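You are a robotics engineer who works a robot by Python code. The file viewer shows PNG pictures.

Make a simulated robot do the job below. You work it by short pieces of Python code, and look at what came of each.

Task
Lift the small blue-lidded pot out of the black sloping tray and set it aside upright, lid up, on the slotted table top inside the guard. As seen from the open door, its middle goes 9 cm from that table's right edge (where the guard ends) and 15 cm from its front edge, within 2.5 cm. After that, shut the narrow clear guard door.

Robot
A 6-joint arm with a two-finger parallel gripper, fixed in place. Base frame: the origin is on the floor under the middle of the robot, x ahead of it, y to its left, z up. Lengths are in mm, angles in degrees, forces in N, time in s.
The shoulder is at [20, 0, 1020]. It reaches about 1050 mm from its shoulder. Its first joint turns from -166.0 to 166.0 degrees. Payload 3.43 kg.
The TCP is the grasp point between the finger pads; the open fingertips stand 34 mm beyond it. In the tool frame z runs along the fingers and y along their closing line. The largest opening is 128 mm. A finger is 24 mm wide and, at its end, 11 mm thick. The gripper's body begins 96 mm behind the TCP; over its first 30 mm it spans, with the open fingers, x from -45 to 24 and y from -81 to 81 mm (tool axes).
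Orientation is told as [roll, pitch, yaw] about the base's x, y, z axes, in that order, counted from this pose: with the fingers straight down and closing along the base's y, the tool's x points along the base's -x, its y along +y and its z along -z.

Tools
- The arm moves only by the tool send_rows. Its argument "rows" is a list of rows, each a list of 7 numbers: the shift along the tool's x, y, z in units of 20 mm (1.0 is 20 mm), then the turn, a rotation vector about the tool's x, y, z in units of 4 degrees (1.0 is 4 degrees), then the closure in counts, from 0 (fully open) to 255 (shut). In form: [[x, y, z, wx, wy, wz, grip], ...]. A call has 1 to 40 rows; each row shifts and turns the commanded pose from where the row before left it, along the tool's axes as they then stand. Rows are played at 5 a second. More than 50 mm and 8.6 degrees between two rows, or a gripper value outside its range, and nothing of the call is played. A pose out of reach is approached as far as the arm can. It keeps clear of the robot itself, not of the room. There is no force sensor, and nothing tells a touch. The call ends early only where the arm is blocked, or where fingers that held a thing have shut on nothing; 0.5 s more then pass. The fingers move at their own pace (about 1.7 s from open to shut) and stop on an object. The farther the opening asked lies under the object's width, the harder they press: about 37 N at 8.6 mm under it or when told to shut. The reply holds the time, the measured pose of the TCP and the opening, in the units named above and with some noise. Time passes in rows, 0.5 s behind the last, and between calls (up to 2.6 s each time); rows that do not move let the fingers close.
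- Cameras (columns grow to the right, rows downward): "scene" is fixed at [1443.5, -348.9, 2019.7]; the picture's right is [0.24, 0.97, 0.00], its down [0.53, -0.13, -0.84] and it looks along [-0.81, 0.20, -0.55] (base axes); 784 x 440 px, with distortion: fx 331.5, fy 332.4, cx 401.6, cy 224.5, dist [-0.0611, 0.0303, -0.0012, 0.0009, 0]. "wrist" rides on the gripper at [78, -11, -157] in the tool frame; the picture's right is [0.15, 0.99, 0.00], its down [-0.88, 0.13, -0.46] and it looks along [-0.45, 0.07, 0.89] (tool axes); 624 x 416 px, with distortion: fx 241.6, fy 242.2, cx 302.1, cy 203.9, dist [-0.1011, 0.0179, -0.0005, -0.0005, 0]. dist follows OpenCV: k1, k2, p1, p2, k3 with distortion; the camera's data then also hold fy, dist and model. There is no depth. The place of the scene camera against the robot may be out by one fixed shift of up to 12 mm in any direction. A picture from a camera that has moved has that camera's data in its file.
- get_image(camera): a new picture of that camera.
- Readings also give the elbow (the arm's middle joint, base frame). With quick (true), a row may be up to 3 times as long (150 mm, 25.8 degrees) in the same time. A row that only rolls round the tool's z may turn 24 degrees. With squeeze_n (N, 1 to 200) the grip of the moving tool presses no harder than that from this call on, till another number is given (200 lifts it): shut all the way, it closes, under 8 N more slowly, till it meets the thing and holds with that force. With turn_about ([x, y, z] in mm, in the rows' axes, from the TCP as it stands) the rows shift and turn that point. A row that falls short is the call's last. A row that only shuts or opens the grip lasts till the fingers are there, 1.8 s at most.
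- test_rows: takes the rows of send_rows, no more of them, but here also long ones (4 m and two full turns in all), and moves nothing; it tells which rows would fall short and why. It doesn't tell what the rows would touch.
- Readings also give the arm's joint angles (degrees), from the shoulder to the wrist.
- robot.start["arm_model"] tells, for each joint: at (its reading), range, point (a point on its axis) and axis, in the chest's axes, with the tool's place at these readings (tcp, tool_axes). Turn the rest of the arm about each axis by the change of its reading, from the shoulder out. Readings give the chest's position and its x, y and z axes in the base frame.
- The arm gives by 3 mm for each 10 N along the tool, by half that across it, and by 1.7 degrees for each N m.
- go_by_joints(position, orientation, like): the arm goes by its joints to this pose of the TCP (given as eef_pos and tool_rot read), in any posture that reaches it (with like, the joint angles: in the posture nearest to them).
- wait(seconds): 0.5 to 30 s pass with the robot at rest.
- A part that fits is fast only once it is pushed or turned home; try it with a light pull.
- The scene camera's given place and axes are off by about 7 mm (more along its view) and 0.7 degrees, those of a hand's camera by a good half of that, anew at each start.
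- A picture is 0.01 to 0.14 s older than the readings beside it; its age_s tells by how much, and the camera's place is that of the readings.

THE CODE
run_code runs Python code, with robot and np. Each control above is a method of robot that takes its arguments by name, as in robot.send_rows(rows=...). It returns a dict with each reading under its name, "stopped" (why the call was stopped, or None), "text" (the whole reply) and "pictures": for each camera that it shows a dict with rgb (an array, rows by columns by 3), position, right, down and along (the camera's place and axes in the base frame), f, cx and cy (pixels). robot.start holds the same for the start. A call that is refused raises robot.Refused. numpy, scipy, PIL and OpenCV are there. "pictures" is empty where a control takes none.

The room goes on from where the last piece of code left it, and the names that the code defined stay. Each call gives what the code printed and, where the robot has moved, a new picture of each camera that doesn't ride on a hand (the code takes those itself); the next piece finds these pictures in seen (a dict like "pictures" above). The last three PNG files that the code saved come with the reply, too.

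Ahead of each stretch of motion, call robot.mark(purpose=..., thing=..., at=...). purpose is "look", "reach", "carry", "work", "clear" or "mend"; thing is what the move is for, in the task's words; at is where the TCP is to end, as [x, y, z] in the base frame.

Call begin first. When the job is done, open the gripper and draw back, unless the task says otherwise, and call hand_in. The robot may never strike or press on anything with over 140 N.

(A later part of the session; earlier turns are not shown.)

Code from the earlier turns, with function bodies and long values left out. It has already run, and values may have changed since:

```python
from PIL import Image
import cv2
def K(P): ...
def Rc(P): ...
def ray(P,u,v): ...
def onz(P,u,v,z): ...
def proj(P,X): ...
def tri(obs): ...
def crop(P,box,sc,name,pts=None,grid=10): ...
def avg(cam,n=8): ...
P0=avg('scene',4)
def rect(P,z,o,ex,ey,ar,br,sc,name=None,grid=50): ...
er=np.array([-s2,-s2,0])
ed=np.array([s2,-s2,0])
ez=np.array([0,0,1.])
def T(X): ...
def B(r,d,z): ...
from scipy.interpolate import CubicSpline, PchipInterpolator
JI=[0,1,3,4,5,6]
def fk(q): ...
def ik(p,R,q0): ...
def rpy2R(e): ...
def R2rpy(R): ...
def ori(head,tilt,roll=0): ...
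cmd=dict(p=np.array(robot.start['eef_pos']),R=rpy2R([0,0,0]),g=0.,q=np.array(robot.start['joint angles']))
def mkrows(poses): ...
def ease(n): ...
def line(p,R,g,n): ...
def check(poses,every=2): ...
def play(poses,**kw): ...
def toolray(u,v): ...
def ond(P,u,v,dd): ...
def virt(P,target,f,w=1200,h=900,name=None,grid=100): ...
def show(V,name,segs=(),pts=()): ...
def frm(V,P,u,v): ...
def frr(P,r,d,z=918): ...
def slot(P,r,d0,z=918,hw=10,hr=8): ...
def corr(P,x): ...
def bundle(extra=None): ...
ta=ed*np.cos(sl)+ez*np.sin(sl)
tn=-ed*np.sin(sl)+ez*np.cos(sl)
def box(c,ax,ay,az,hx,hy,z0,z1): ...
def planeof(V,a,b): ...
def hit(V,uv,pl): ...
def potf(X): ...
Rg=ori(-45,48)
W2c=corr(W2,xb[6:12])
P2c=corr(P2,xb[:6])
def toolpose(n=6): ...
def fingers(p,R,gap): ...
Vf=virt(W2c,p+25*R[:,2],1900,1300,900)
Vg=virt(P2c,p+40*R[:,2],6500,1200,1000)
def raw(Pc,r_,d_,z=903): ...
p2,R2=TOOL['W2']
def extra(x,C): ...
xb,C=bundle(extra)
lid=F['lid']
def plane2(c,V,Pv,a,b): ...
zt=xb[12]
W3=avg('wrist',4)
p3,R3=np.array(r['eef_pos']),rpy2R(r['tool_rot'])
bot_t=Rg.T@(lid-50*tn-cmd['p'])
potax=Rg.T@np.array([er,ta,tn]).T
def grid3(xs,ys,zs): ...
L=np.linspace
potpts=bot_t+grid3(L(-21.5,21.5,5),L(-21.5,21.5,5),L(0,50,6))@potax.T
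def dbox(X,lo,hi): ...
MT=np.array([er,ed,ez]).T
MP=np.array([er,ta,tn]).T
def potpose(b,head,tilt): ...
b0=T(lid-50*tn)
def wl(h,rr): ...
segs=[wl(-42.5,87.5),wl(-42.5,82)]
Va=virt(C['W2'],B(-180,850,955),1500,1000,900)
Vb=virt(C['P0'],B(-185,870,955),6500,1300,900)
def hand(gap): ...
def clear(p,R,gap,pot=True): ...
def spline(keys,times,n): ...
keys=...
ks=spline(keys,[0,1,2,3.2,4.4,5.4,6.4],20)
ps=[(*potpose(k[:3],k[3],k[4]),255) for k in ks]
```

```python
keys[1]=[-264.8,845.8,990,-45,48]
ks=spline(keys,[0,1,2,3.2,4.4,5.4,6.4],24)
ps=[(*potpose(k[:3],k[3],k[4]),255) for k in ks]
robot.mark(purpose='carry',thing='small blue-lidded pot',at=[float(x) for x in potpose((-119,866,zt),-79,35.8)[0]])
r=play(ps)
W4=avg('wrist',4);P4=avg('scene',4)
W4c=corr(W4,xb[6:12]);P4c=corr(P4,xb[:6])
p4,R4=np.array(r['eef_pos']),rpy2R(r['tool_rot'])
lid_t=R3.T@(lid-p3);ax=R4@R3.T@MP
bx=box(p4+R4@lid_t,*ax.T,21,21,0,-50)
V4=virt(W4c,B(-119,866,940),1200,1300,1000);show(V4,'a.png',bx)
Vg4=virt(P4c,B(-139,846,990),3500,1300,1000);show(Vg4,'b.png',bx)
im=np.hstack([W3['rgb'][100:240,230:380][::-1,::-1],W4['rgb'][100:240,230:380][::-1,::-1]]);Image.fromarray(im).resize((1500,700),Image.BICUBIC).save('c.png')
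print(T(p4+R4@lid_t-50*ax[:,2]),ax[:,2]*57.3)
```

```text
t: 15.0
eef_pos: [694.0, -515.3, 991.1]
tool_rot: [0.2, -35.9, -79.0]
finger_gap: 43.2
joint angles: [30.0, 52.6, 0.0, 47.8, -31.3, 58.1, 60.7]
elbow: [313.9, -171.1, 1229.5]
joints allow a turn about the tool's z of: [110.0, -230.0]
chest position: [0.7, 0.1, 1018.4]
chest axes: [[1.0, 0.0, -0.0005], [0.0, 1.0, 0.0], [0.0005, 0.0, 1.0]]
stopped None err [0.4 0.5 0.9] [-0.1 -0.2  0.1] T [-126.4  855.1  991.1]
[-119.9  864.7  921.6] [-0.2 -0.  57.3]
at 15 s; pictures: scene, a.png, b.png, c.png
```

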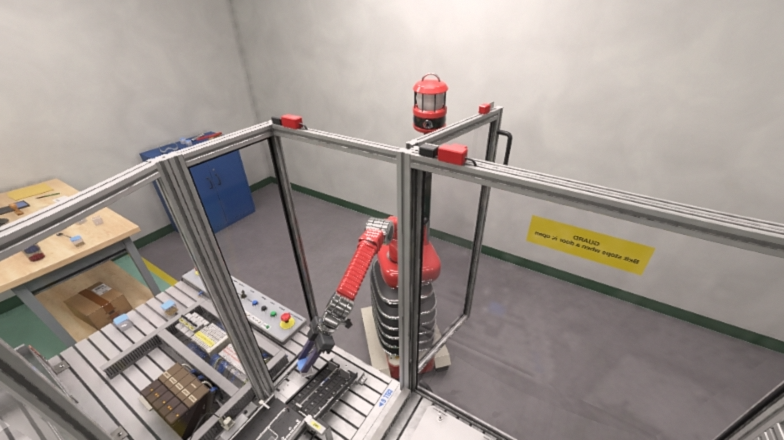

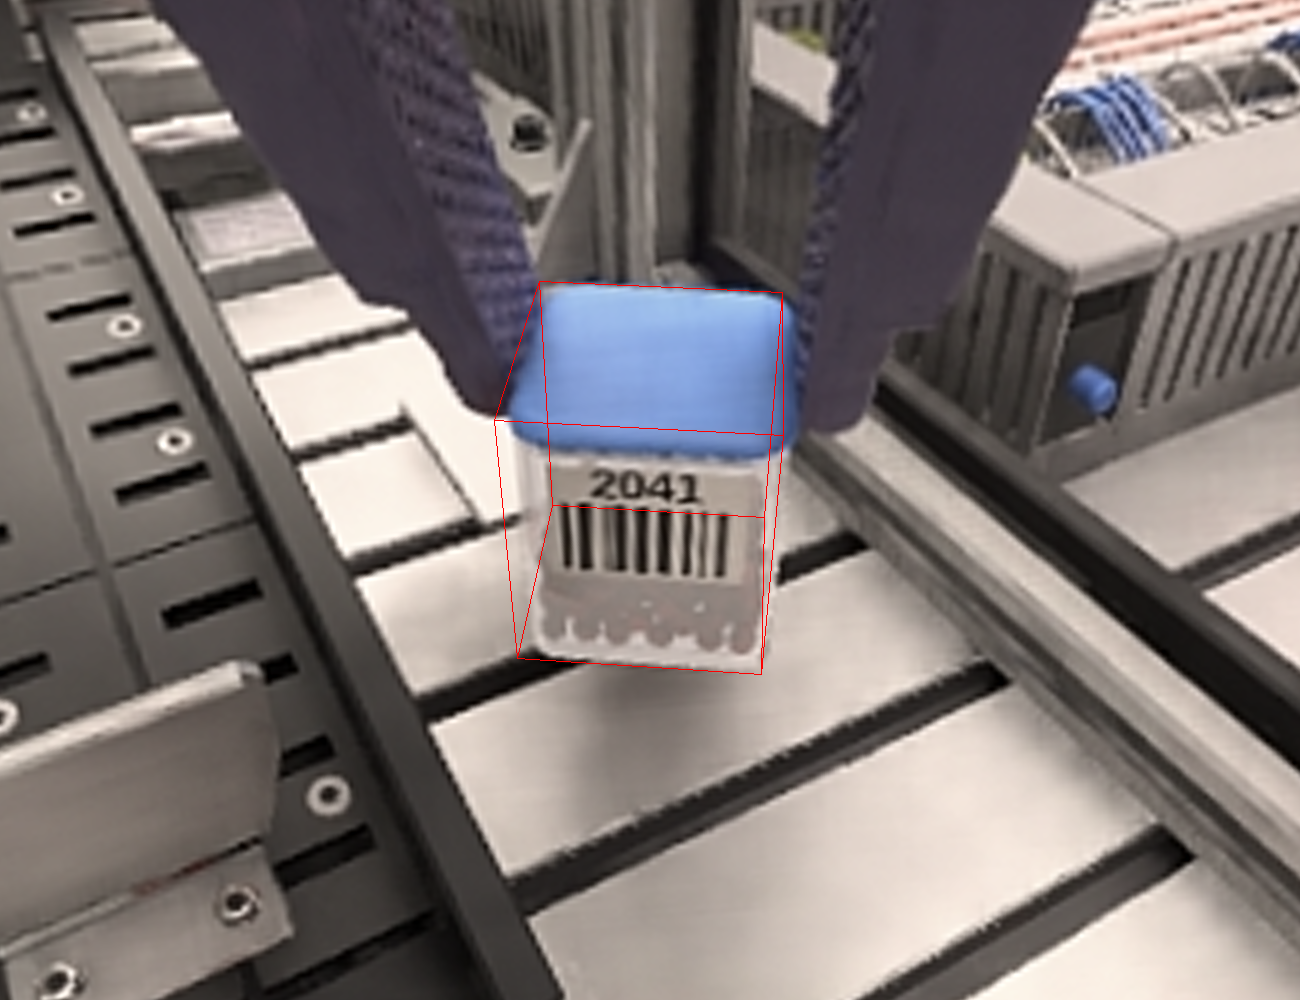

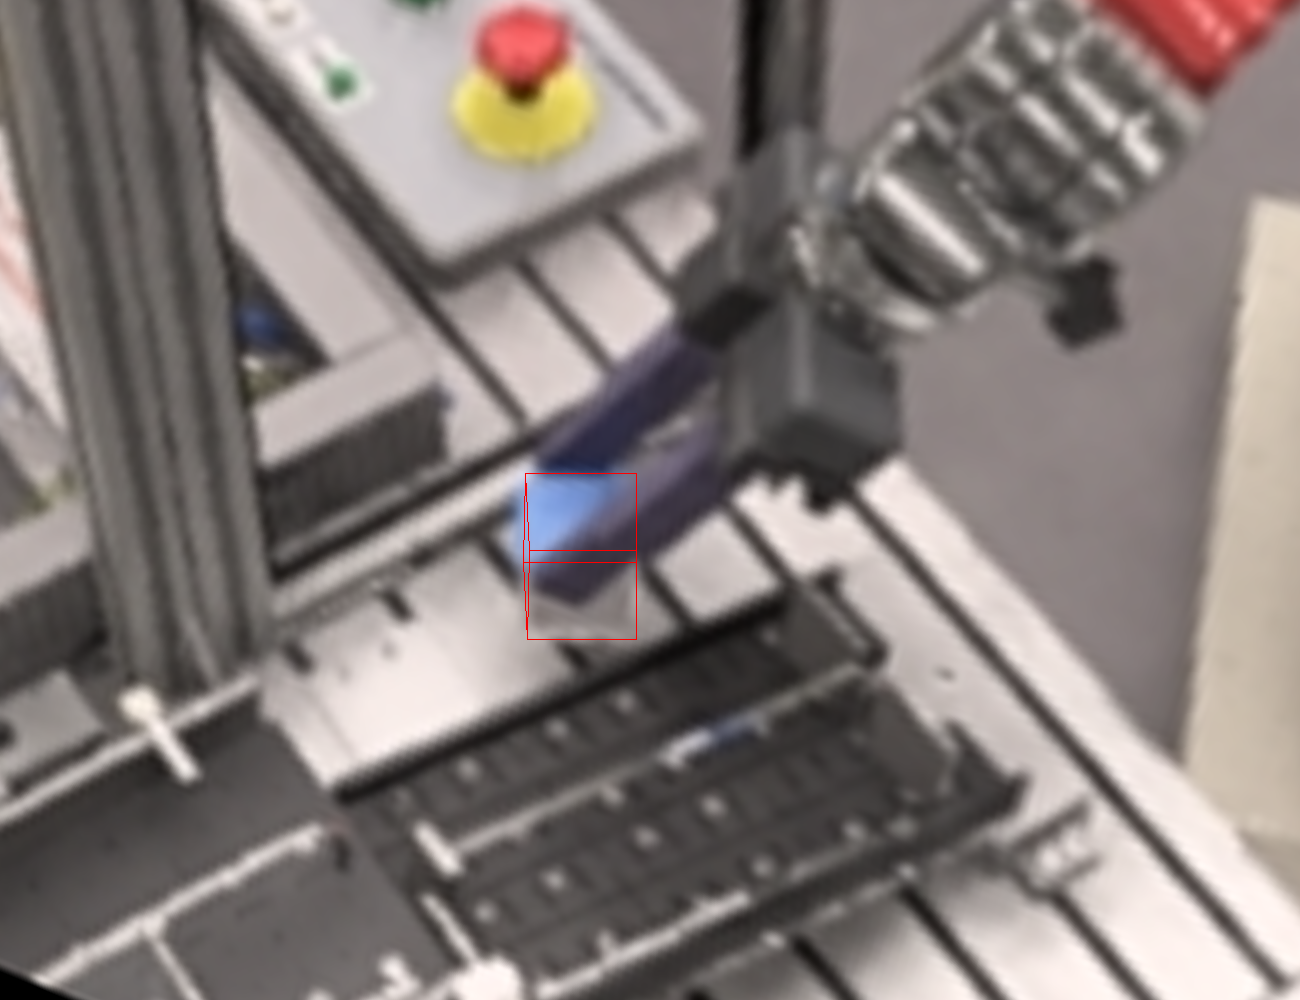

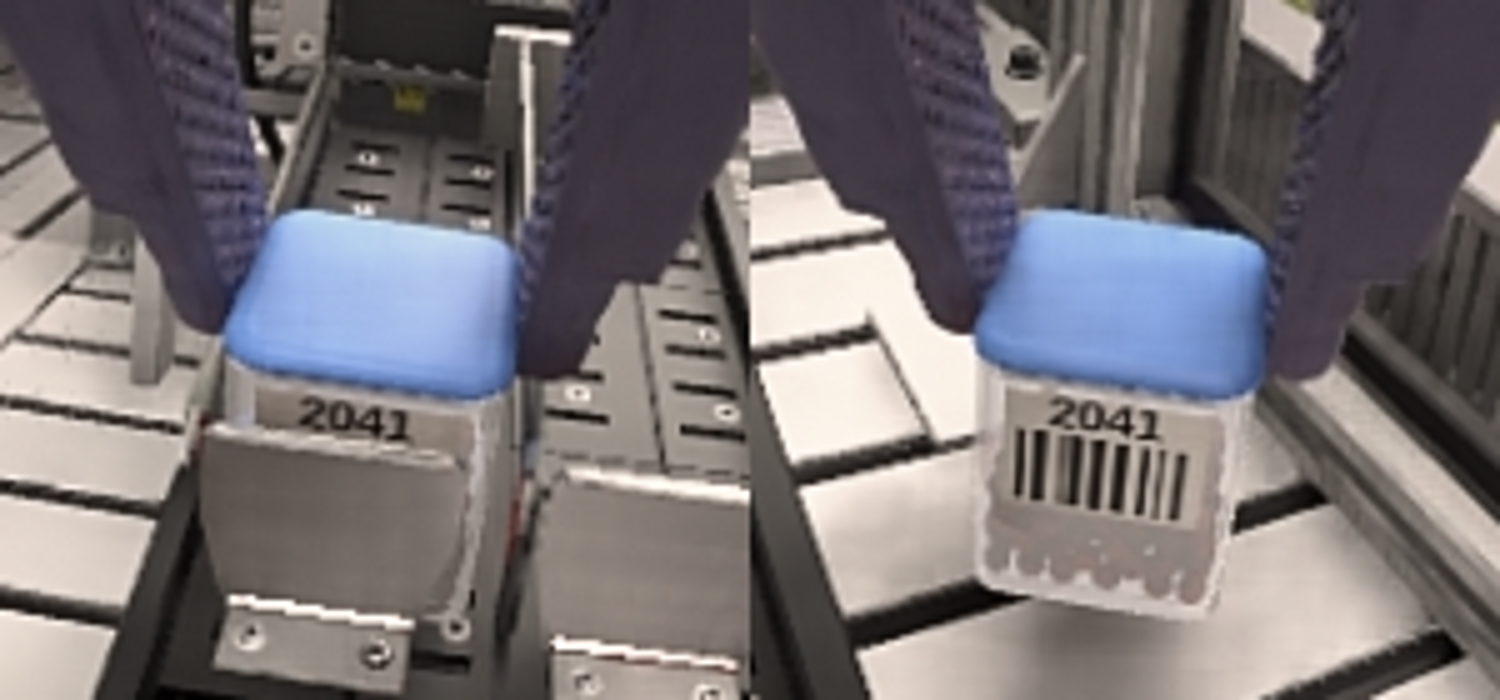

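```python
pp,Rp=potpose((-120,866,zt-1.0),-79,35.8)
robot.mark(purpose='carry',thing='small blue-lidded pot',at=[float(x) for x in pp])
ps=line(pp,Rp,255,6)+[(pp,Rp,255),(pp,Rp,150)]
r=play(ps)
W5=avg('wrist',4);P5=avg('scene',4)
W5c=corr(W5,xb[6:12])
im=np.hstack([W4['rgb'][100:240,230:380][::-1,::-1],W5['rgb'][100:240,230:380][::-1,::-1]]);Image.fromarray(im).resize((1500,700),Image.BICUBIC).save('c.png')
Vh=virt(C['W1'],B(-445,700,980),900,1200,1000,'a.png')
Vd=virt(C['P0'],B(-490,450,1380),1000,1000,1300,'b.png')
```

```text
t: 17.1
eef_pos: [694.8, -513.5, 970.0]
tool_rot: [0.0, -35.9, -78.8]
finger_gap: 53.0
joint angles: [29.8, 53.5, 0.0, 49.3, -32.1, 56.3, 62.2]
elbow: [318.0, -173.9, 1223.3]
joints allow a turn about the tool's z of: [110.0, -230.0]
chest position: [0.7, 0.1, 1018.4]
chest axes: [[1.0, 0.0, -0.0005], [0.0, 1.0, 0.0], [0.0005, 0.0, 1.0]]
stopped None err [0.5 1.6 0.4] [-0.1 -0.   0.2] T [-128.2  854.4  970. ]
at 17 s; pictures: scene, c.png, a.png, b.png
```

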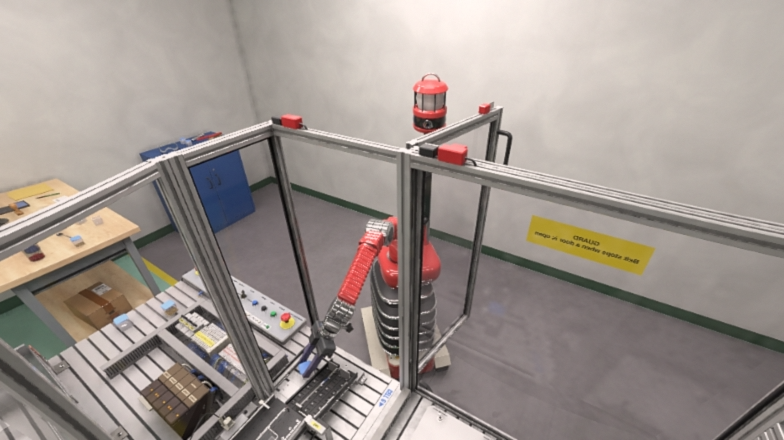

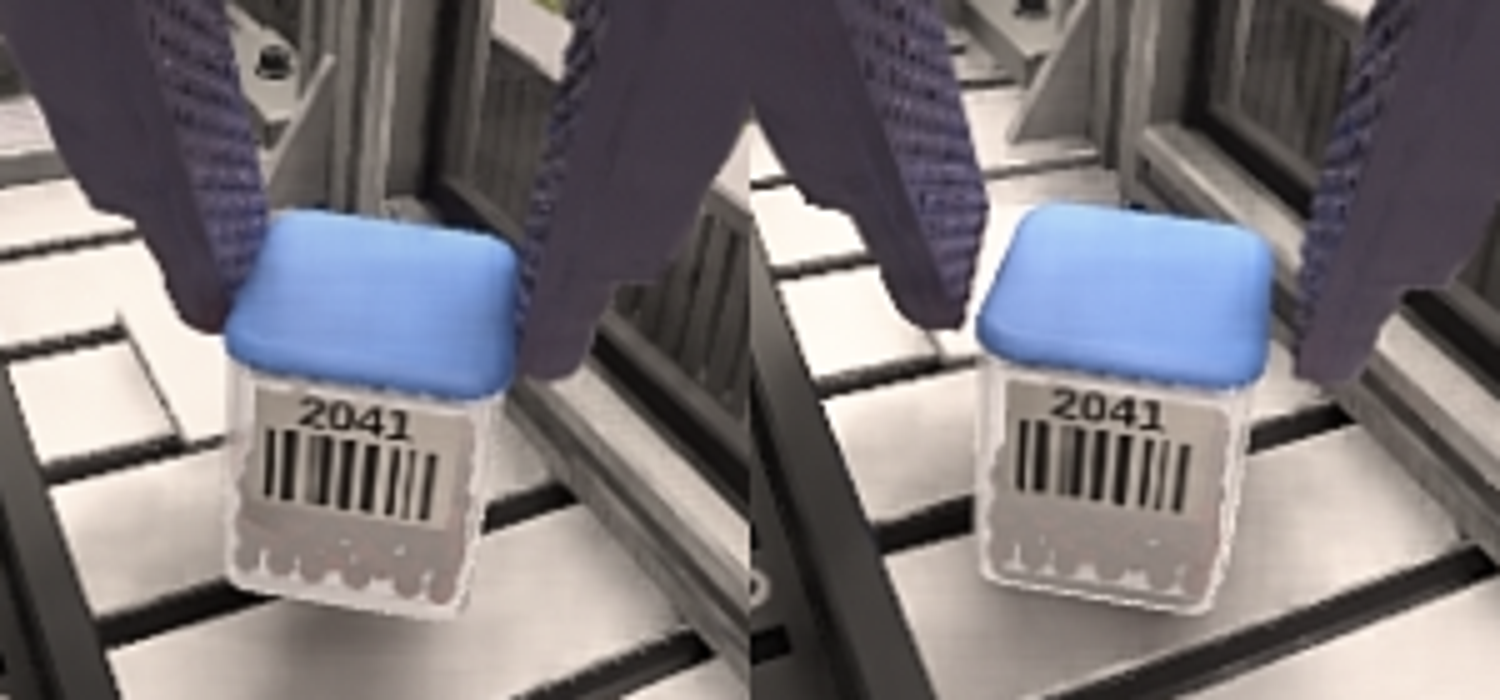

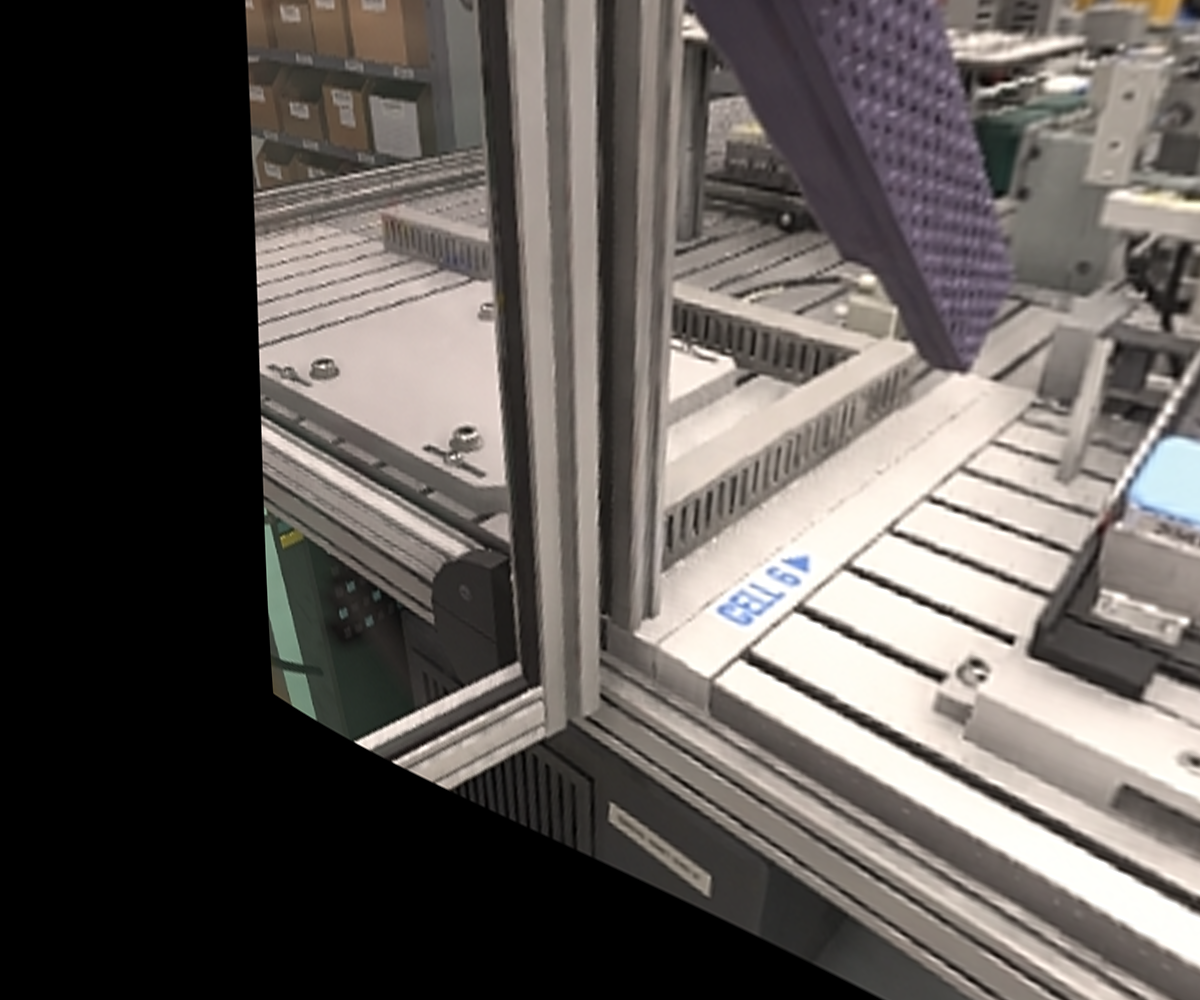

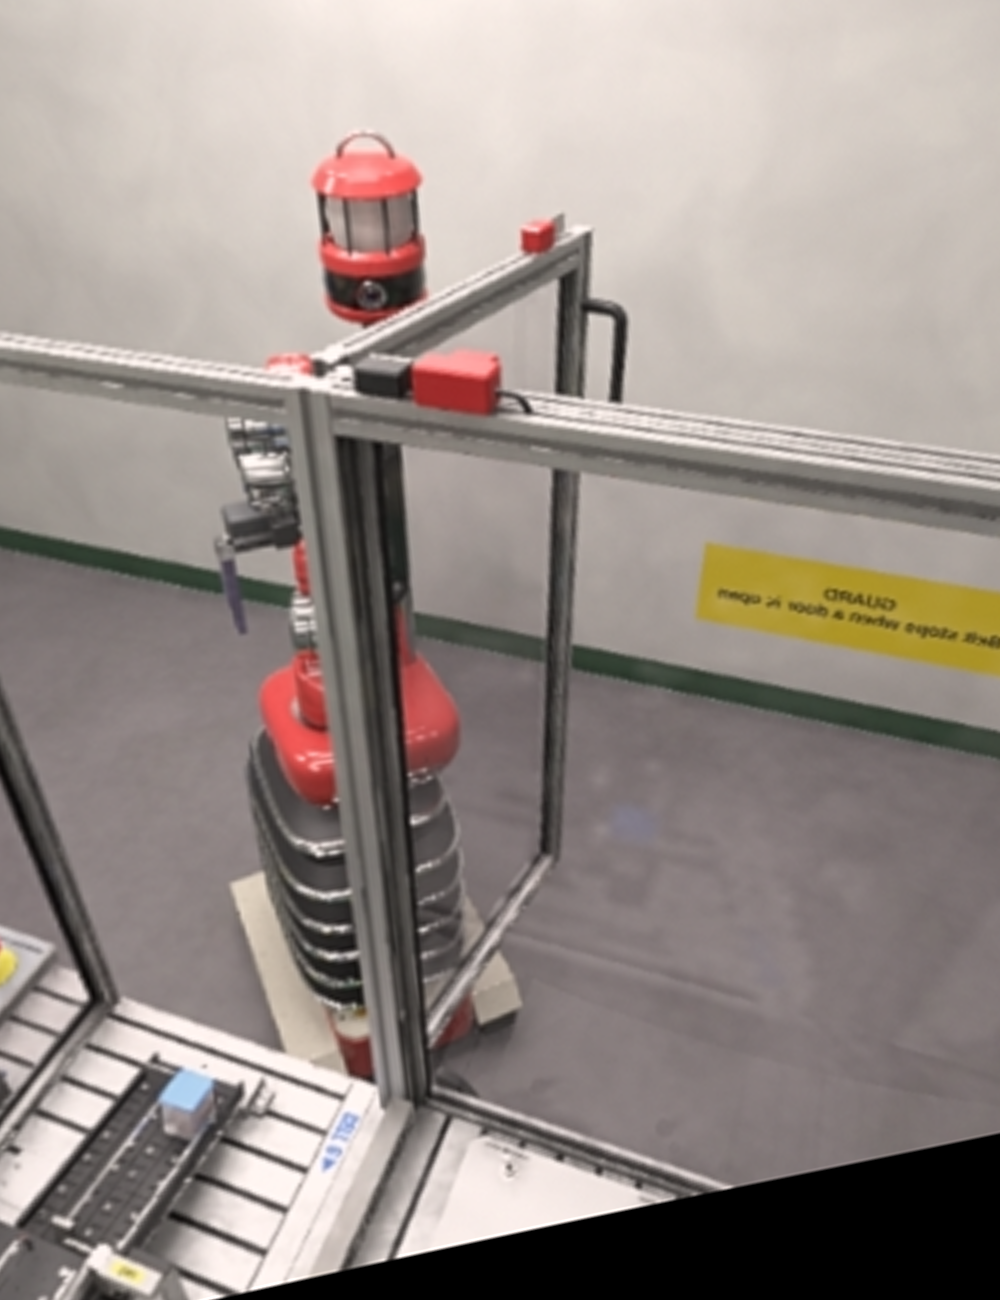

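```python
def lidpx(P,box_):
    im=P['rgb'][box_[1]:box_[3],box_[0]:box_[2]].astype(int)
    m=(im[...,2]>170)&(im[...,2]-im[...,0]>50)
    n,lab,st,ce=cv2.connectedComponentsWithStats(m.astype(np.uint8));i=1+np.argmax(st[1:,4]);return ce[i]+box_[:2]
print('pot lid',T(onz(W5c,*lidpx(W5,(250,140,360,220)),zt+48)))
PS=C['P0'];Wa=C['W0'];Wb=C['W1']
print('inner pane corner, free end',*[T(x) if i==0 else x for i,x in enumerate(tri([(PS,464,313.5),(Wa,383,239)]))])
for z in(900,903,906):
    print(z,'free inner bottom',T(onz(Wa,385.5,229.3,z)),'rail',T(onz(Wa,340,247,z)),T(onz(Wa,295,264.5,z)),'| hinge inner bottom',T(onz(Vh,598,711,z)),T(onz(Vh,545,738,z)),T(onz(Vh,450,787,z)),'| scene outer bottom',T(onz(PS,468.5,316.5,z)),T(onz(PS,419,371,z)))
print('hinge post',T(onz(Vh,632,630,zt)),T(onz(Vh,660,614,zt)),T(onz(Vh,606,618,zt)))
print('top',ond(PS,272,124,738),ond(PS,398,152,738),ond(PS,340,138,738))
for z in(1760,1770,1780):print(z,'door top outer free',T(onz(PS,502,107,z)),'inner',T(onz(PS,497,105.5,z)),'hinge end',T(onz(PS,411,144.5,z)),T(onz(PS,407,143,z)))
crop(P0,(392,128,440,160),24,'a.png',grid=5);crop(P0,(470,95,520,170),16,'b.png',grid=5)
rect(Wb,903,(0,0),er,ed,(-520,-340),(600,780),6,'c.png',20)
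```

```text
pot lid [-122.   862.9  949.4]
inner pane corner, free end [-507.   310.3  915.1] [2.4, 2.4]
900 free inner bottom [-492.7  293.   900. ] rail [-467.9  422.8  900. ] [-443.1  561.2  900. ] | hinge inner bottom [-420.5  672.1  900. ] [-425.9  646.7  900. ] [-434.7  605.2  900. ] | scene outer bottom [-527.9  300.5  900. ] [-467.   638.7  900. ]
903 free inner bottom [-490.3  292.8  903. ] rail [-465.7  421.9  903. ] [-441.   559.6  903. ] | hinge inner bottom [-418.4  669.9  903. ] [-423.8  644.8  903. ] [-432.5  603.7  903. ] | scene outer bottom [-528.5  303.   903. ] [-467.9  640.4  903. ]
906 free inner bottom [-488.   292.6  906. ] rail [-463.5  421.   906. ] [-439.   557.9  906. ] | hinge inner bottom [-416.4  667.7  906. ] [-421.7  642.9  906. ] [-430.3  602.2  906. ] | scene outer bottom [-529.2  305.6  906. ] [-468.7  642.1  906. ]
hinge post [-443.   719.6  901.4] [-440.9  737.4  901.4] [-457.7  717.9  901.4]
top [ -72.2  738.  1781.9] [-447.2  738.  1780.4] [-296.1  738.  1783.4]
1760 door top outer free [-502.1  199.7 1760. ] inner [-482.8  189.8 1760. ] hinge end [-421.3  639.3 1760. ] [-408.4  635.4 1760. ]
1770 door top outer free [-512.4  239.6 1770. ] inner [-493.9  230.1 1770. ] hinge end [-434.7  662.9 1770. ] [-422.3  659.2 1770. ]
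1780 door top outer free [-522.8  279.5 1780. ] inner [-505.   270.4 1780. ] hinge end [-448.1  686.6 1780. ] [-436.1  683.1 1780. ]
at 17 s; pictures: a.png, b.png, c.png
```

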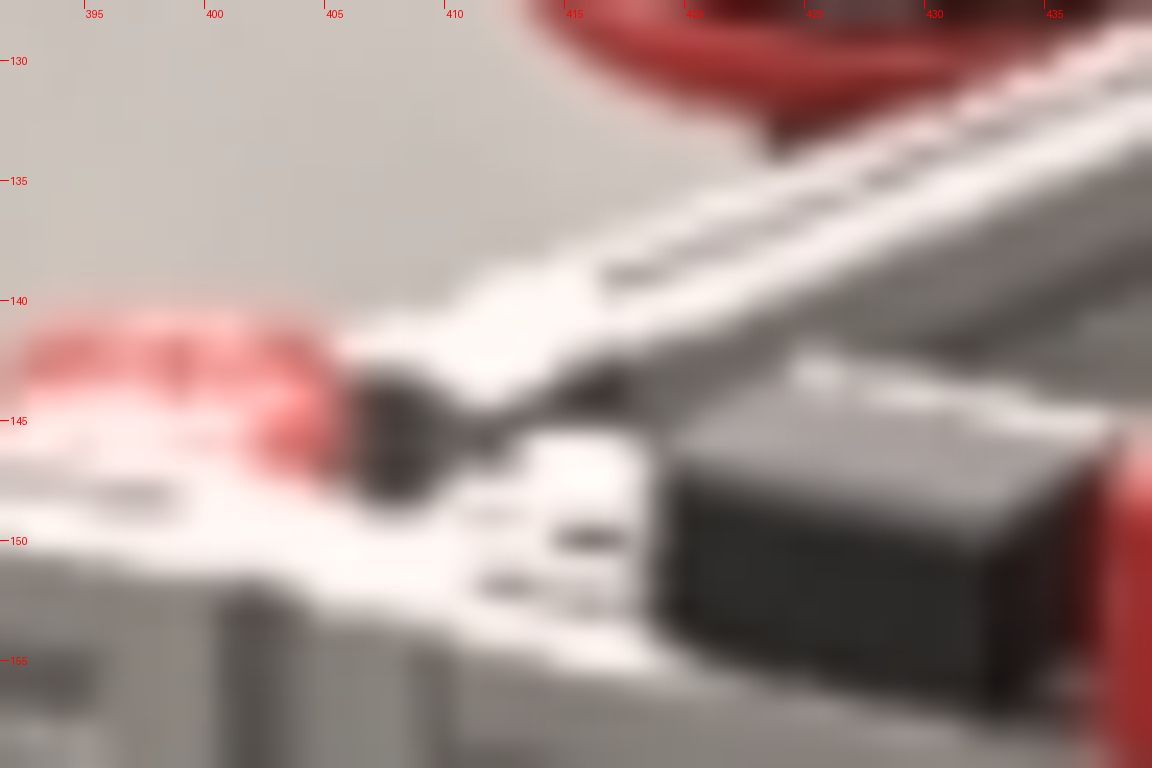

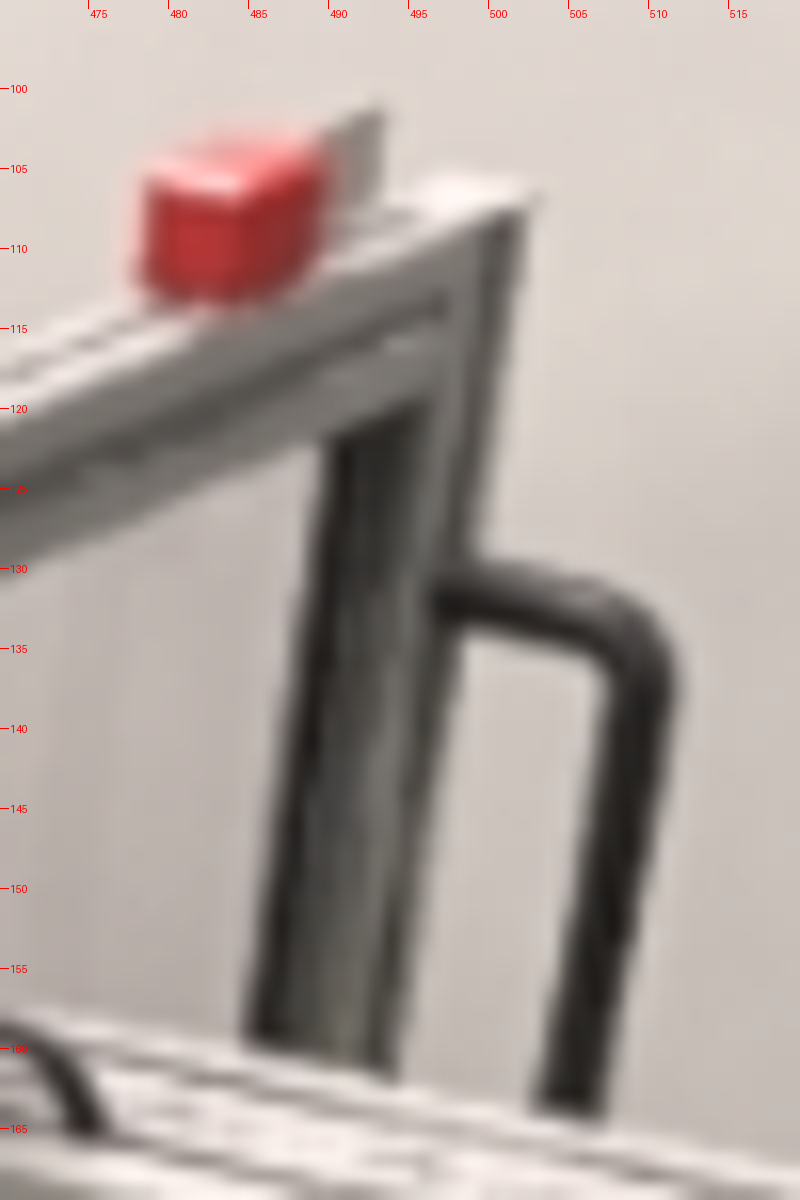

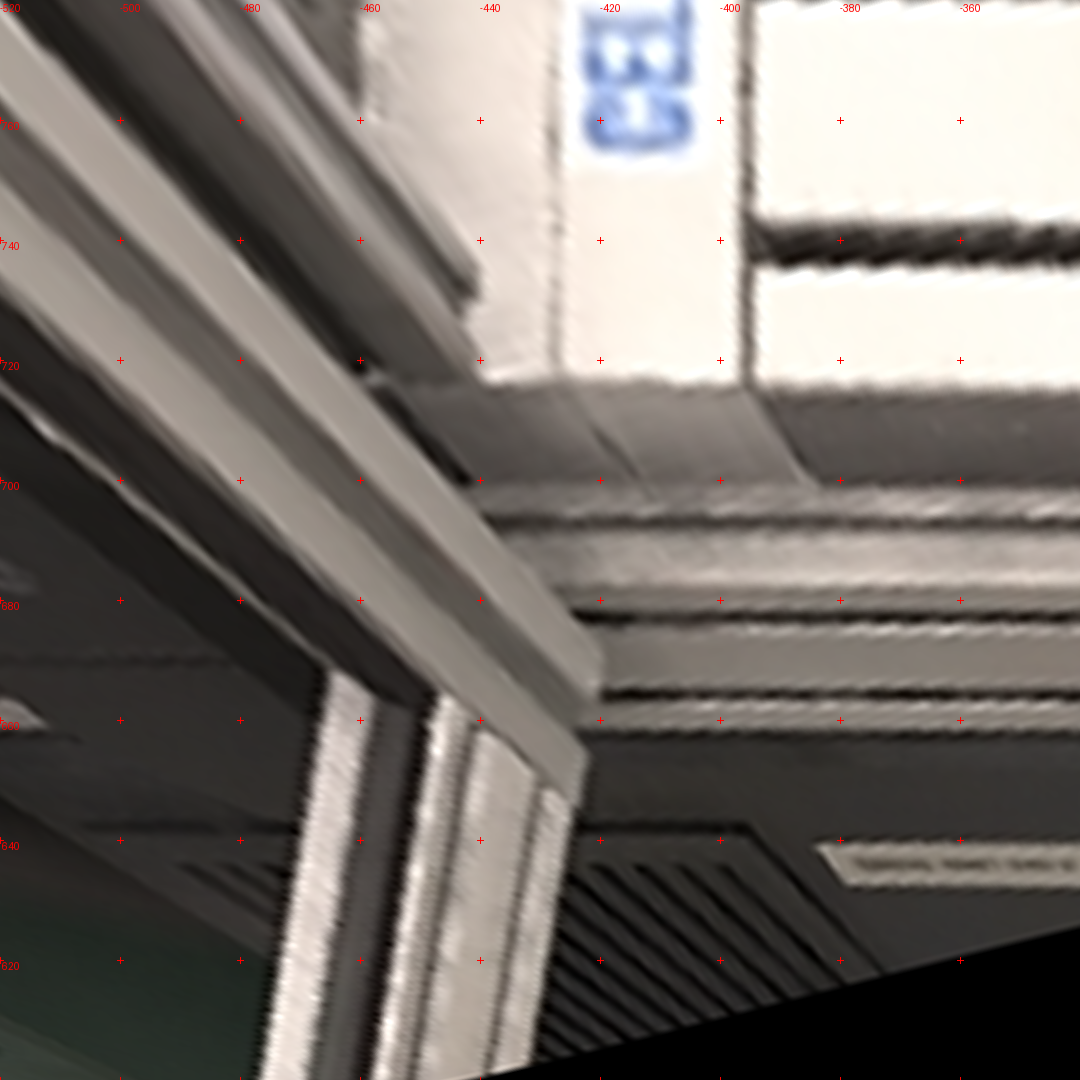

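```python
HG=np.array([-450,694.5]); A0=100.7
def dpt(s,n,z,a):   # s along the door from the hinge, n out of its outer face
    a=np.radians(a); u=np.array([np.cos(a),-np.sin(a)]); w=np.array([-np.sin(a),-np.cos(a)])
    return B(*(HG+s*u+n*w),z)
def dco(X,a):
    a=np.radians(a); t=T(X); v=t[:2]-HG; return np.array([v@[np.cos(a),-np.sin(a)],v@[-np.sin(a),-np.cos(a)],t[2]])
def doorsegs(a):
    s=[]
    for n in(0,-20): s.append([dpt(8,n,885,a)]+[dpt(404,n,z,a) for z in L(885,1782,20)]+[dpt(8,n,1782,a)])
    s.append([dpt(374,0,z,a) for z in L(915,1752,20)])
    return s
u=dpt(1,0,0,A0)-dpt(0,0,0,A0)
for uv in[(497,131.5),(509.5,139),(505,163),(502,186)]:
    X=hit(PS,uv,(dpt(389,0,0,A0),u));print(uv,dco(X,A0),X)
show(Vd,'a.png',doorsegs(A0)+doorsegs(0))
def hpose(a,al,pitch,z=1605,back=0,hs=389,hn=40,dep=14):
    R=ori(45-a-al,90+pitch); h=R[:,2].copy();h[2]=0;h/=np.linalg.norm(h)
    return dpt(hs,hn,z,a)-dep*R[:,2]-back*h,R
for al0,al1,pitch in[(0,0,15),(0,45,15),(0,45,0),(0,45,25),(10,10,25)]:
    print('case',al0,al1,pitch);q=np.array([-40,20,0,50,-90,90,100.])
    for a,back in[(A0,70),(A0,0),(80,0),(60,0),(45,0),(30,0),(15,0),(0,0)]:
        p,R=hpose(a,al0+(al1-al0)*(1-a/A0),pitch,back=back);q,e=ik(p,R,q);pts=fk(q)[2];print('  ',a,back,q[JI],round(e,1),'wr',pts[4],'el',pts[2])
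```

```text
(497, 131.5) [ 389.     5.8 1717.2] [ 594.9  151.7 1717.2]
(509.5, 139) [ 389.    48.2 1704.4] [ 629.9  175.6 1704.4]
(505, 163) [ 389.    47.2 1629.5] [ 629.1  175.1 1629.5]
(502, 186) [ 389.    50.7 1553.2] [ 632.   177.  1553.2]
case 0 0 15
   100.7 70 [ -46.4   36.7   25.8 -108.9   93.4   60.3] 0.0 wr [ 439.4  440.3 1536.4] el [ 206.5  195.7 1315.5]
   100.7 0 [ -39.8   32.5   33.2 -105.9   88.7   65.1] 0.0 wr [ 478.9  382.5 1536.4] el [ 210.4  158.6 1334.6]
   80 0 [ -39.    -8.8   87.7 -102.3   71.9   83. ] 0.0 wr [ 303.9  229.8 1536.4] el [   3.6  -13.3 1419.8]
   60 0 [-10.5 -34.  105.7 -86.3  24.6  78.9] 0.0 wr [ 196.6   32.7 1536.4] el [-166.1  -34.4 1372.7]
   45 0 [ 42.7 -31.8 104.6 -86.7 -41.   99. ] 0.0 wr [ 164.3 -132.9 1536.4] el [-109.1  119.2 1379.7]
   30 0 [ 62.7 -12.4  91.  -77.3 -75.3  98.1] 0.0 wr [ 175.9 -301.2 1536.4] el [  -1.3   41.4 1417.6]
   15 0 [ 65.4  12.7  63.2 -74.1 -91.5 105. ] 0.0 wr [ 230.7 -460.7 1536.4] el [  72.9 -115.4 1399.7]
   0 0 [ 63.2  46.8  11.4 -67.2 -92.7 125.6] 34.4 wr [ 308.3 -569.4 1508.9] el [ 163.6 -283.6 1263.4]
case 0 45 15
   100.7 70 [ -46.4   36.7   25.8 -108.9   93.4   60.3] 0.0 wr [ 439.4  440.3 1536.4] el [ 206.5  195.7 1315.5]
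   100.7 0 [ -39.8   32.5   33.2 -105.9   88.7   65.1] 0.0 wr [ 478.9  382.5 1536.4] el [ 210.4  158.6 1334.6]
   80 0 [ -40.1   -3.    81.9 -103.8   81.8   80.6] 0.0 wr [ 330.2  261.6 1536.4] el [  34.9   12.5 1419.9]
   60 0 [-26.9 -26.6 101.7 -98.5  57.9  81.5] 0.0 wr [ 229.7  106.6 1536.4] el [-107.   -64.6 1394. ]
   45 0 [  8.5 -35.2 106.3 -78.5  16.1  73.7] 0.0 wr [ 188.1  -25.1 1536.4] el [-174.8   29.3 1368.4]
   30 0 [ 45.7 -27.8 102.4 -86.9 -28.1  94.7] 0.0 wr [ 177.9 -161.8 1536.4] el [ -84.9  107.8 1391. ]
   15 0 [ 58.8 -11.5  90.2 -79.9 -49.2  92.1] 0.0 wr [ 199.1 -295.8 1536.4] el [  -0.7   34.4 1418.3]
   0 0 [ 61.3   8.1  69.2 -80.  -59.4  96.1] 0.0 wr [ 250.  -419.7 1536.4] el [  66.   -83.8 1408.7]
case 0 45 0
   100.7 70 [-47.4  40.5  11.4 -98.6  96.5  51.1] 31.6 wr [ 412.8  427.6 1576.3] el [ 215.8  213.  1297. ]
   100.7 0 [-40.7  39.9  11.4 -94.3  92.   51.1] 25.1 wr [ 455.7  375.3 1582.1] el [ 237.1  186.9 1299.9]
   80 0 [-41.3  33.7   2.  -86.2  95.8  35.6] 68.9 wr [ 362.9  300.9 1678.8] el [ 211.3  167.8 1329.2]
   60 0 [-29.3  20.4   2.  -64.1  96.   20.1] 132.4 wr [ 275.4  143.5 1765.8] el [ 174.2   86.6 1379.3]
   45 0 [  6.9  13.8   2.  -18.6  93.3   5. ] 149.6 wr [ 223.2  -24.4 1794.7] el [ 153.   -15.9 1397.3]
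   30 0 [ 48.4  18.6   2.   33.4  89.3 -11.2] 136.5 wr [ 198.9 -201.4 1774.6] el [ 129.8 -123.6 1384.6]
   15 0 [ 61.4  28.7   2.   57.   84.  -25.4] 96.4 wr [ 209.9 -348.6 1716. ] el [ 128.3 -198.8 1350.2]
   0 0 [ 62.8  37.9   2.   68.4  77.5 -36.6] 37.4 wr [ 250.  -447.4 1643.6] el [ 146.3 -245.7 1309.8]
case 0 45 25
   100.7 70 [ -44.9   28.9   46.  -116.9   92.9   71.8] 0.0 wr [ 448.3  427.2 1493. ] el [ 181.3  160.8 1349.4]
   100.7 0 [ -38.3   26.9   49.2 -115.2   87.7   75.7] 0.0 wr [ 487.8  369.4 1493. ] el [ 189.5  133.8 1357.2]
   80 0 [ -37.9   -4.2   89.6 -114.6   80.9   89. ] 0.0 wr [ 341.5  250.6 1493. ] el [  28.5    6.5 1420.2]
   60 0 [ -23.7  -27.4  108.6 -114.3   56.4   96.2] 0.0 wr [ 242.9   97.9 1493. ] el [-114.9  -59.3 1392.1]
   45 0 [   9.9  -35.5  113.1 -133.8   18.9  129. ] 0.0 wr [ 202.4  -31.8 1493. ] el [-175.5   34.3 1367.6]
   30 0 [  24.7  -30.2  108.3 -164.    11.4  167.6] 65.5 wr [ 218.8  -91.1 1506.7] el [-130.7   69.4 1384.3]
   15 0 [  30.1  -19.6   98.6 -164.    10.1  172. ] 138.0 wr [ 272.1 -146.  1524.1] el [ -62.6   48.  1408.7]
   0 0 [  34.2   -4.7   80.6 -160.4    2.6  172. ] 195.4 wr [ 340.3 -217.7 1556.7] el [  26.2   -4.1 1420.3]
case 10 10 25
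   100.7 70 [ -43.7   48.5   11.4 -121.2   92.2   54.8] 4.3 wr [ 492.2  450.6 1489.8] el [ 255.3  224.4 1253.9]
   100.7 0 [ -37.7   38.4   29.9 -118.1   92.2   64.7] 0.0 wr [ 524.3  389.9 1493. ] el [ 240.9  170.7 1307.2]
   80 0 [ -38.    -3.8   89.1 -114.6   81.7   88.7] 0.0 wr [ 343.7  252.8 1493. ] el [  30.9    8.4 1420.1]
   60 0 [ -18.2  -31.   110.8 -115.6   43.5  101.8] 0.0 wr [ 226.2   67.9 1493. ] el [-142.3  -53.4 1381.9]
   45 0 [  13.8  -36.3  112.3 -164.    10.2  165.8] 40.3 wr [ 191.7  -42.1 1500.6] el [-177.3   48.6 1364.8]
   30 0 [  19.6  -31.1  106.7 -163.5    7.1  172. ] 155.0 wr [ 215.7  -69.6 1520.2] el [-141.4   57.7 1381.7]
   15 0 [ 63.5   4.   80.5 -65.5 -81.8  92.3] 0.0 wr [ 226.7 -414.9 1493. ] el [  50.2  -60.5 1414.6]
   0 0 [ 62.6  35.1  35.6 -64.  -88.5 110.6] 0.0 wr [ 309.2 -557.4 1493. ] el [ 140.8 -232.6 1322.6]
at 17 s; pictures: a.png
```

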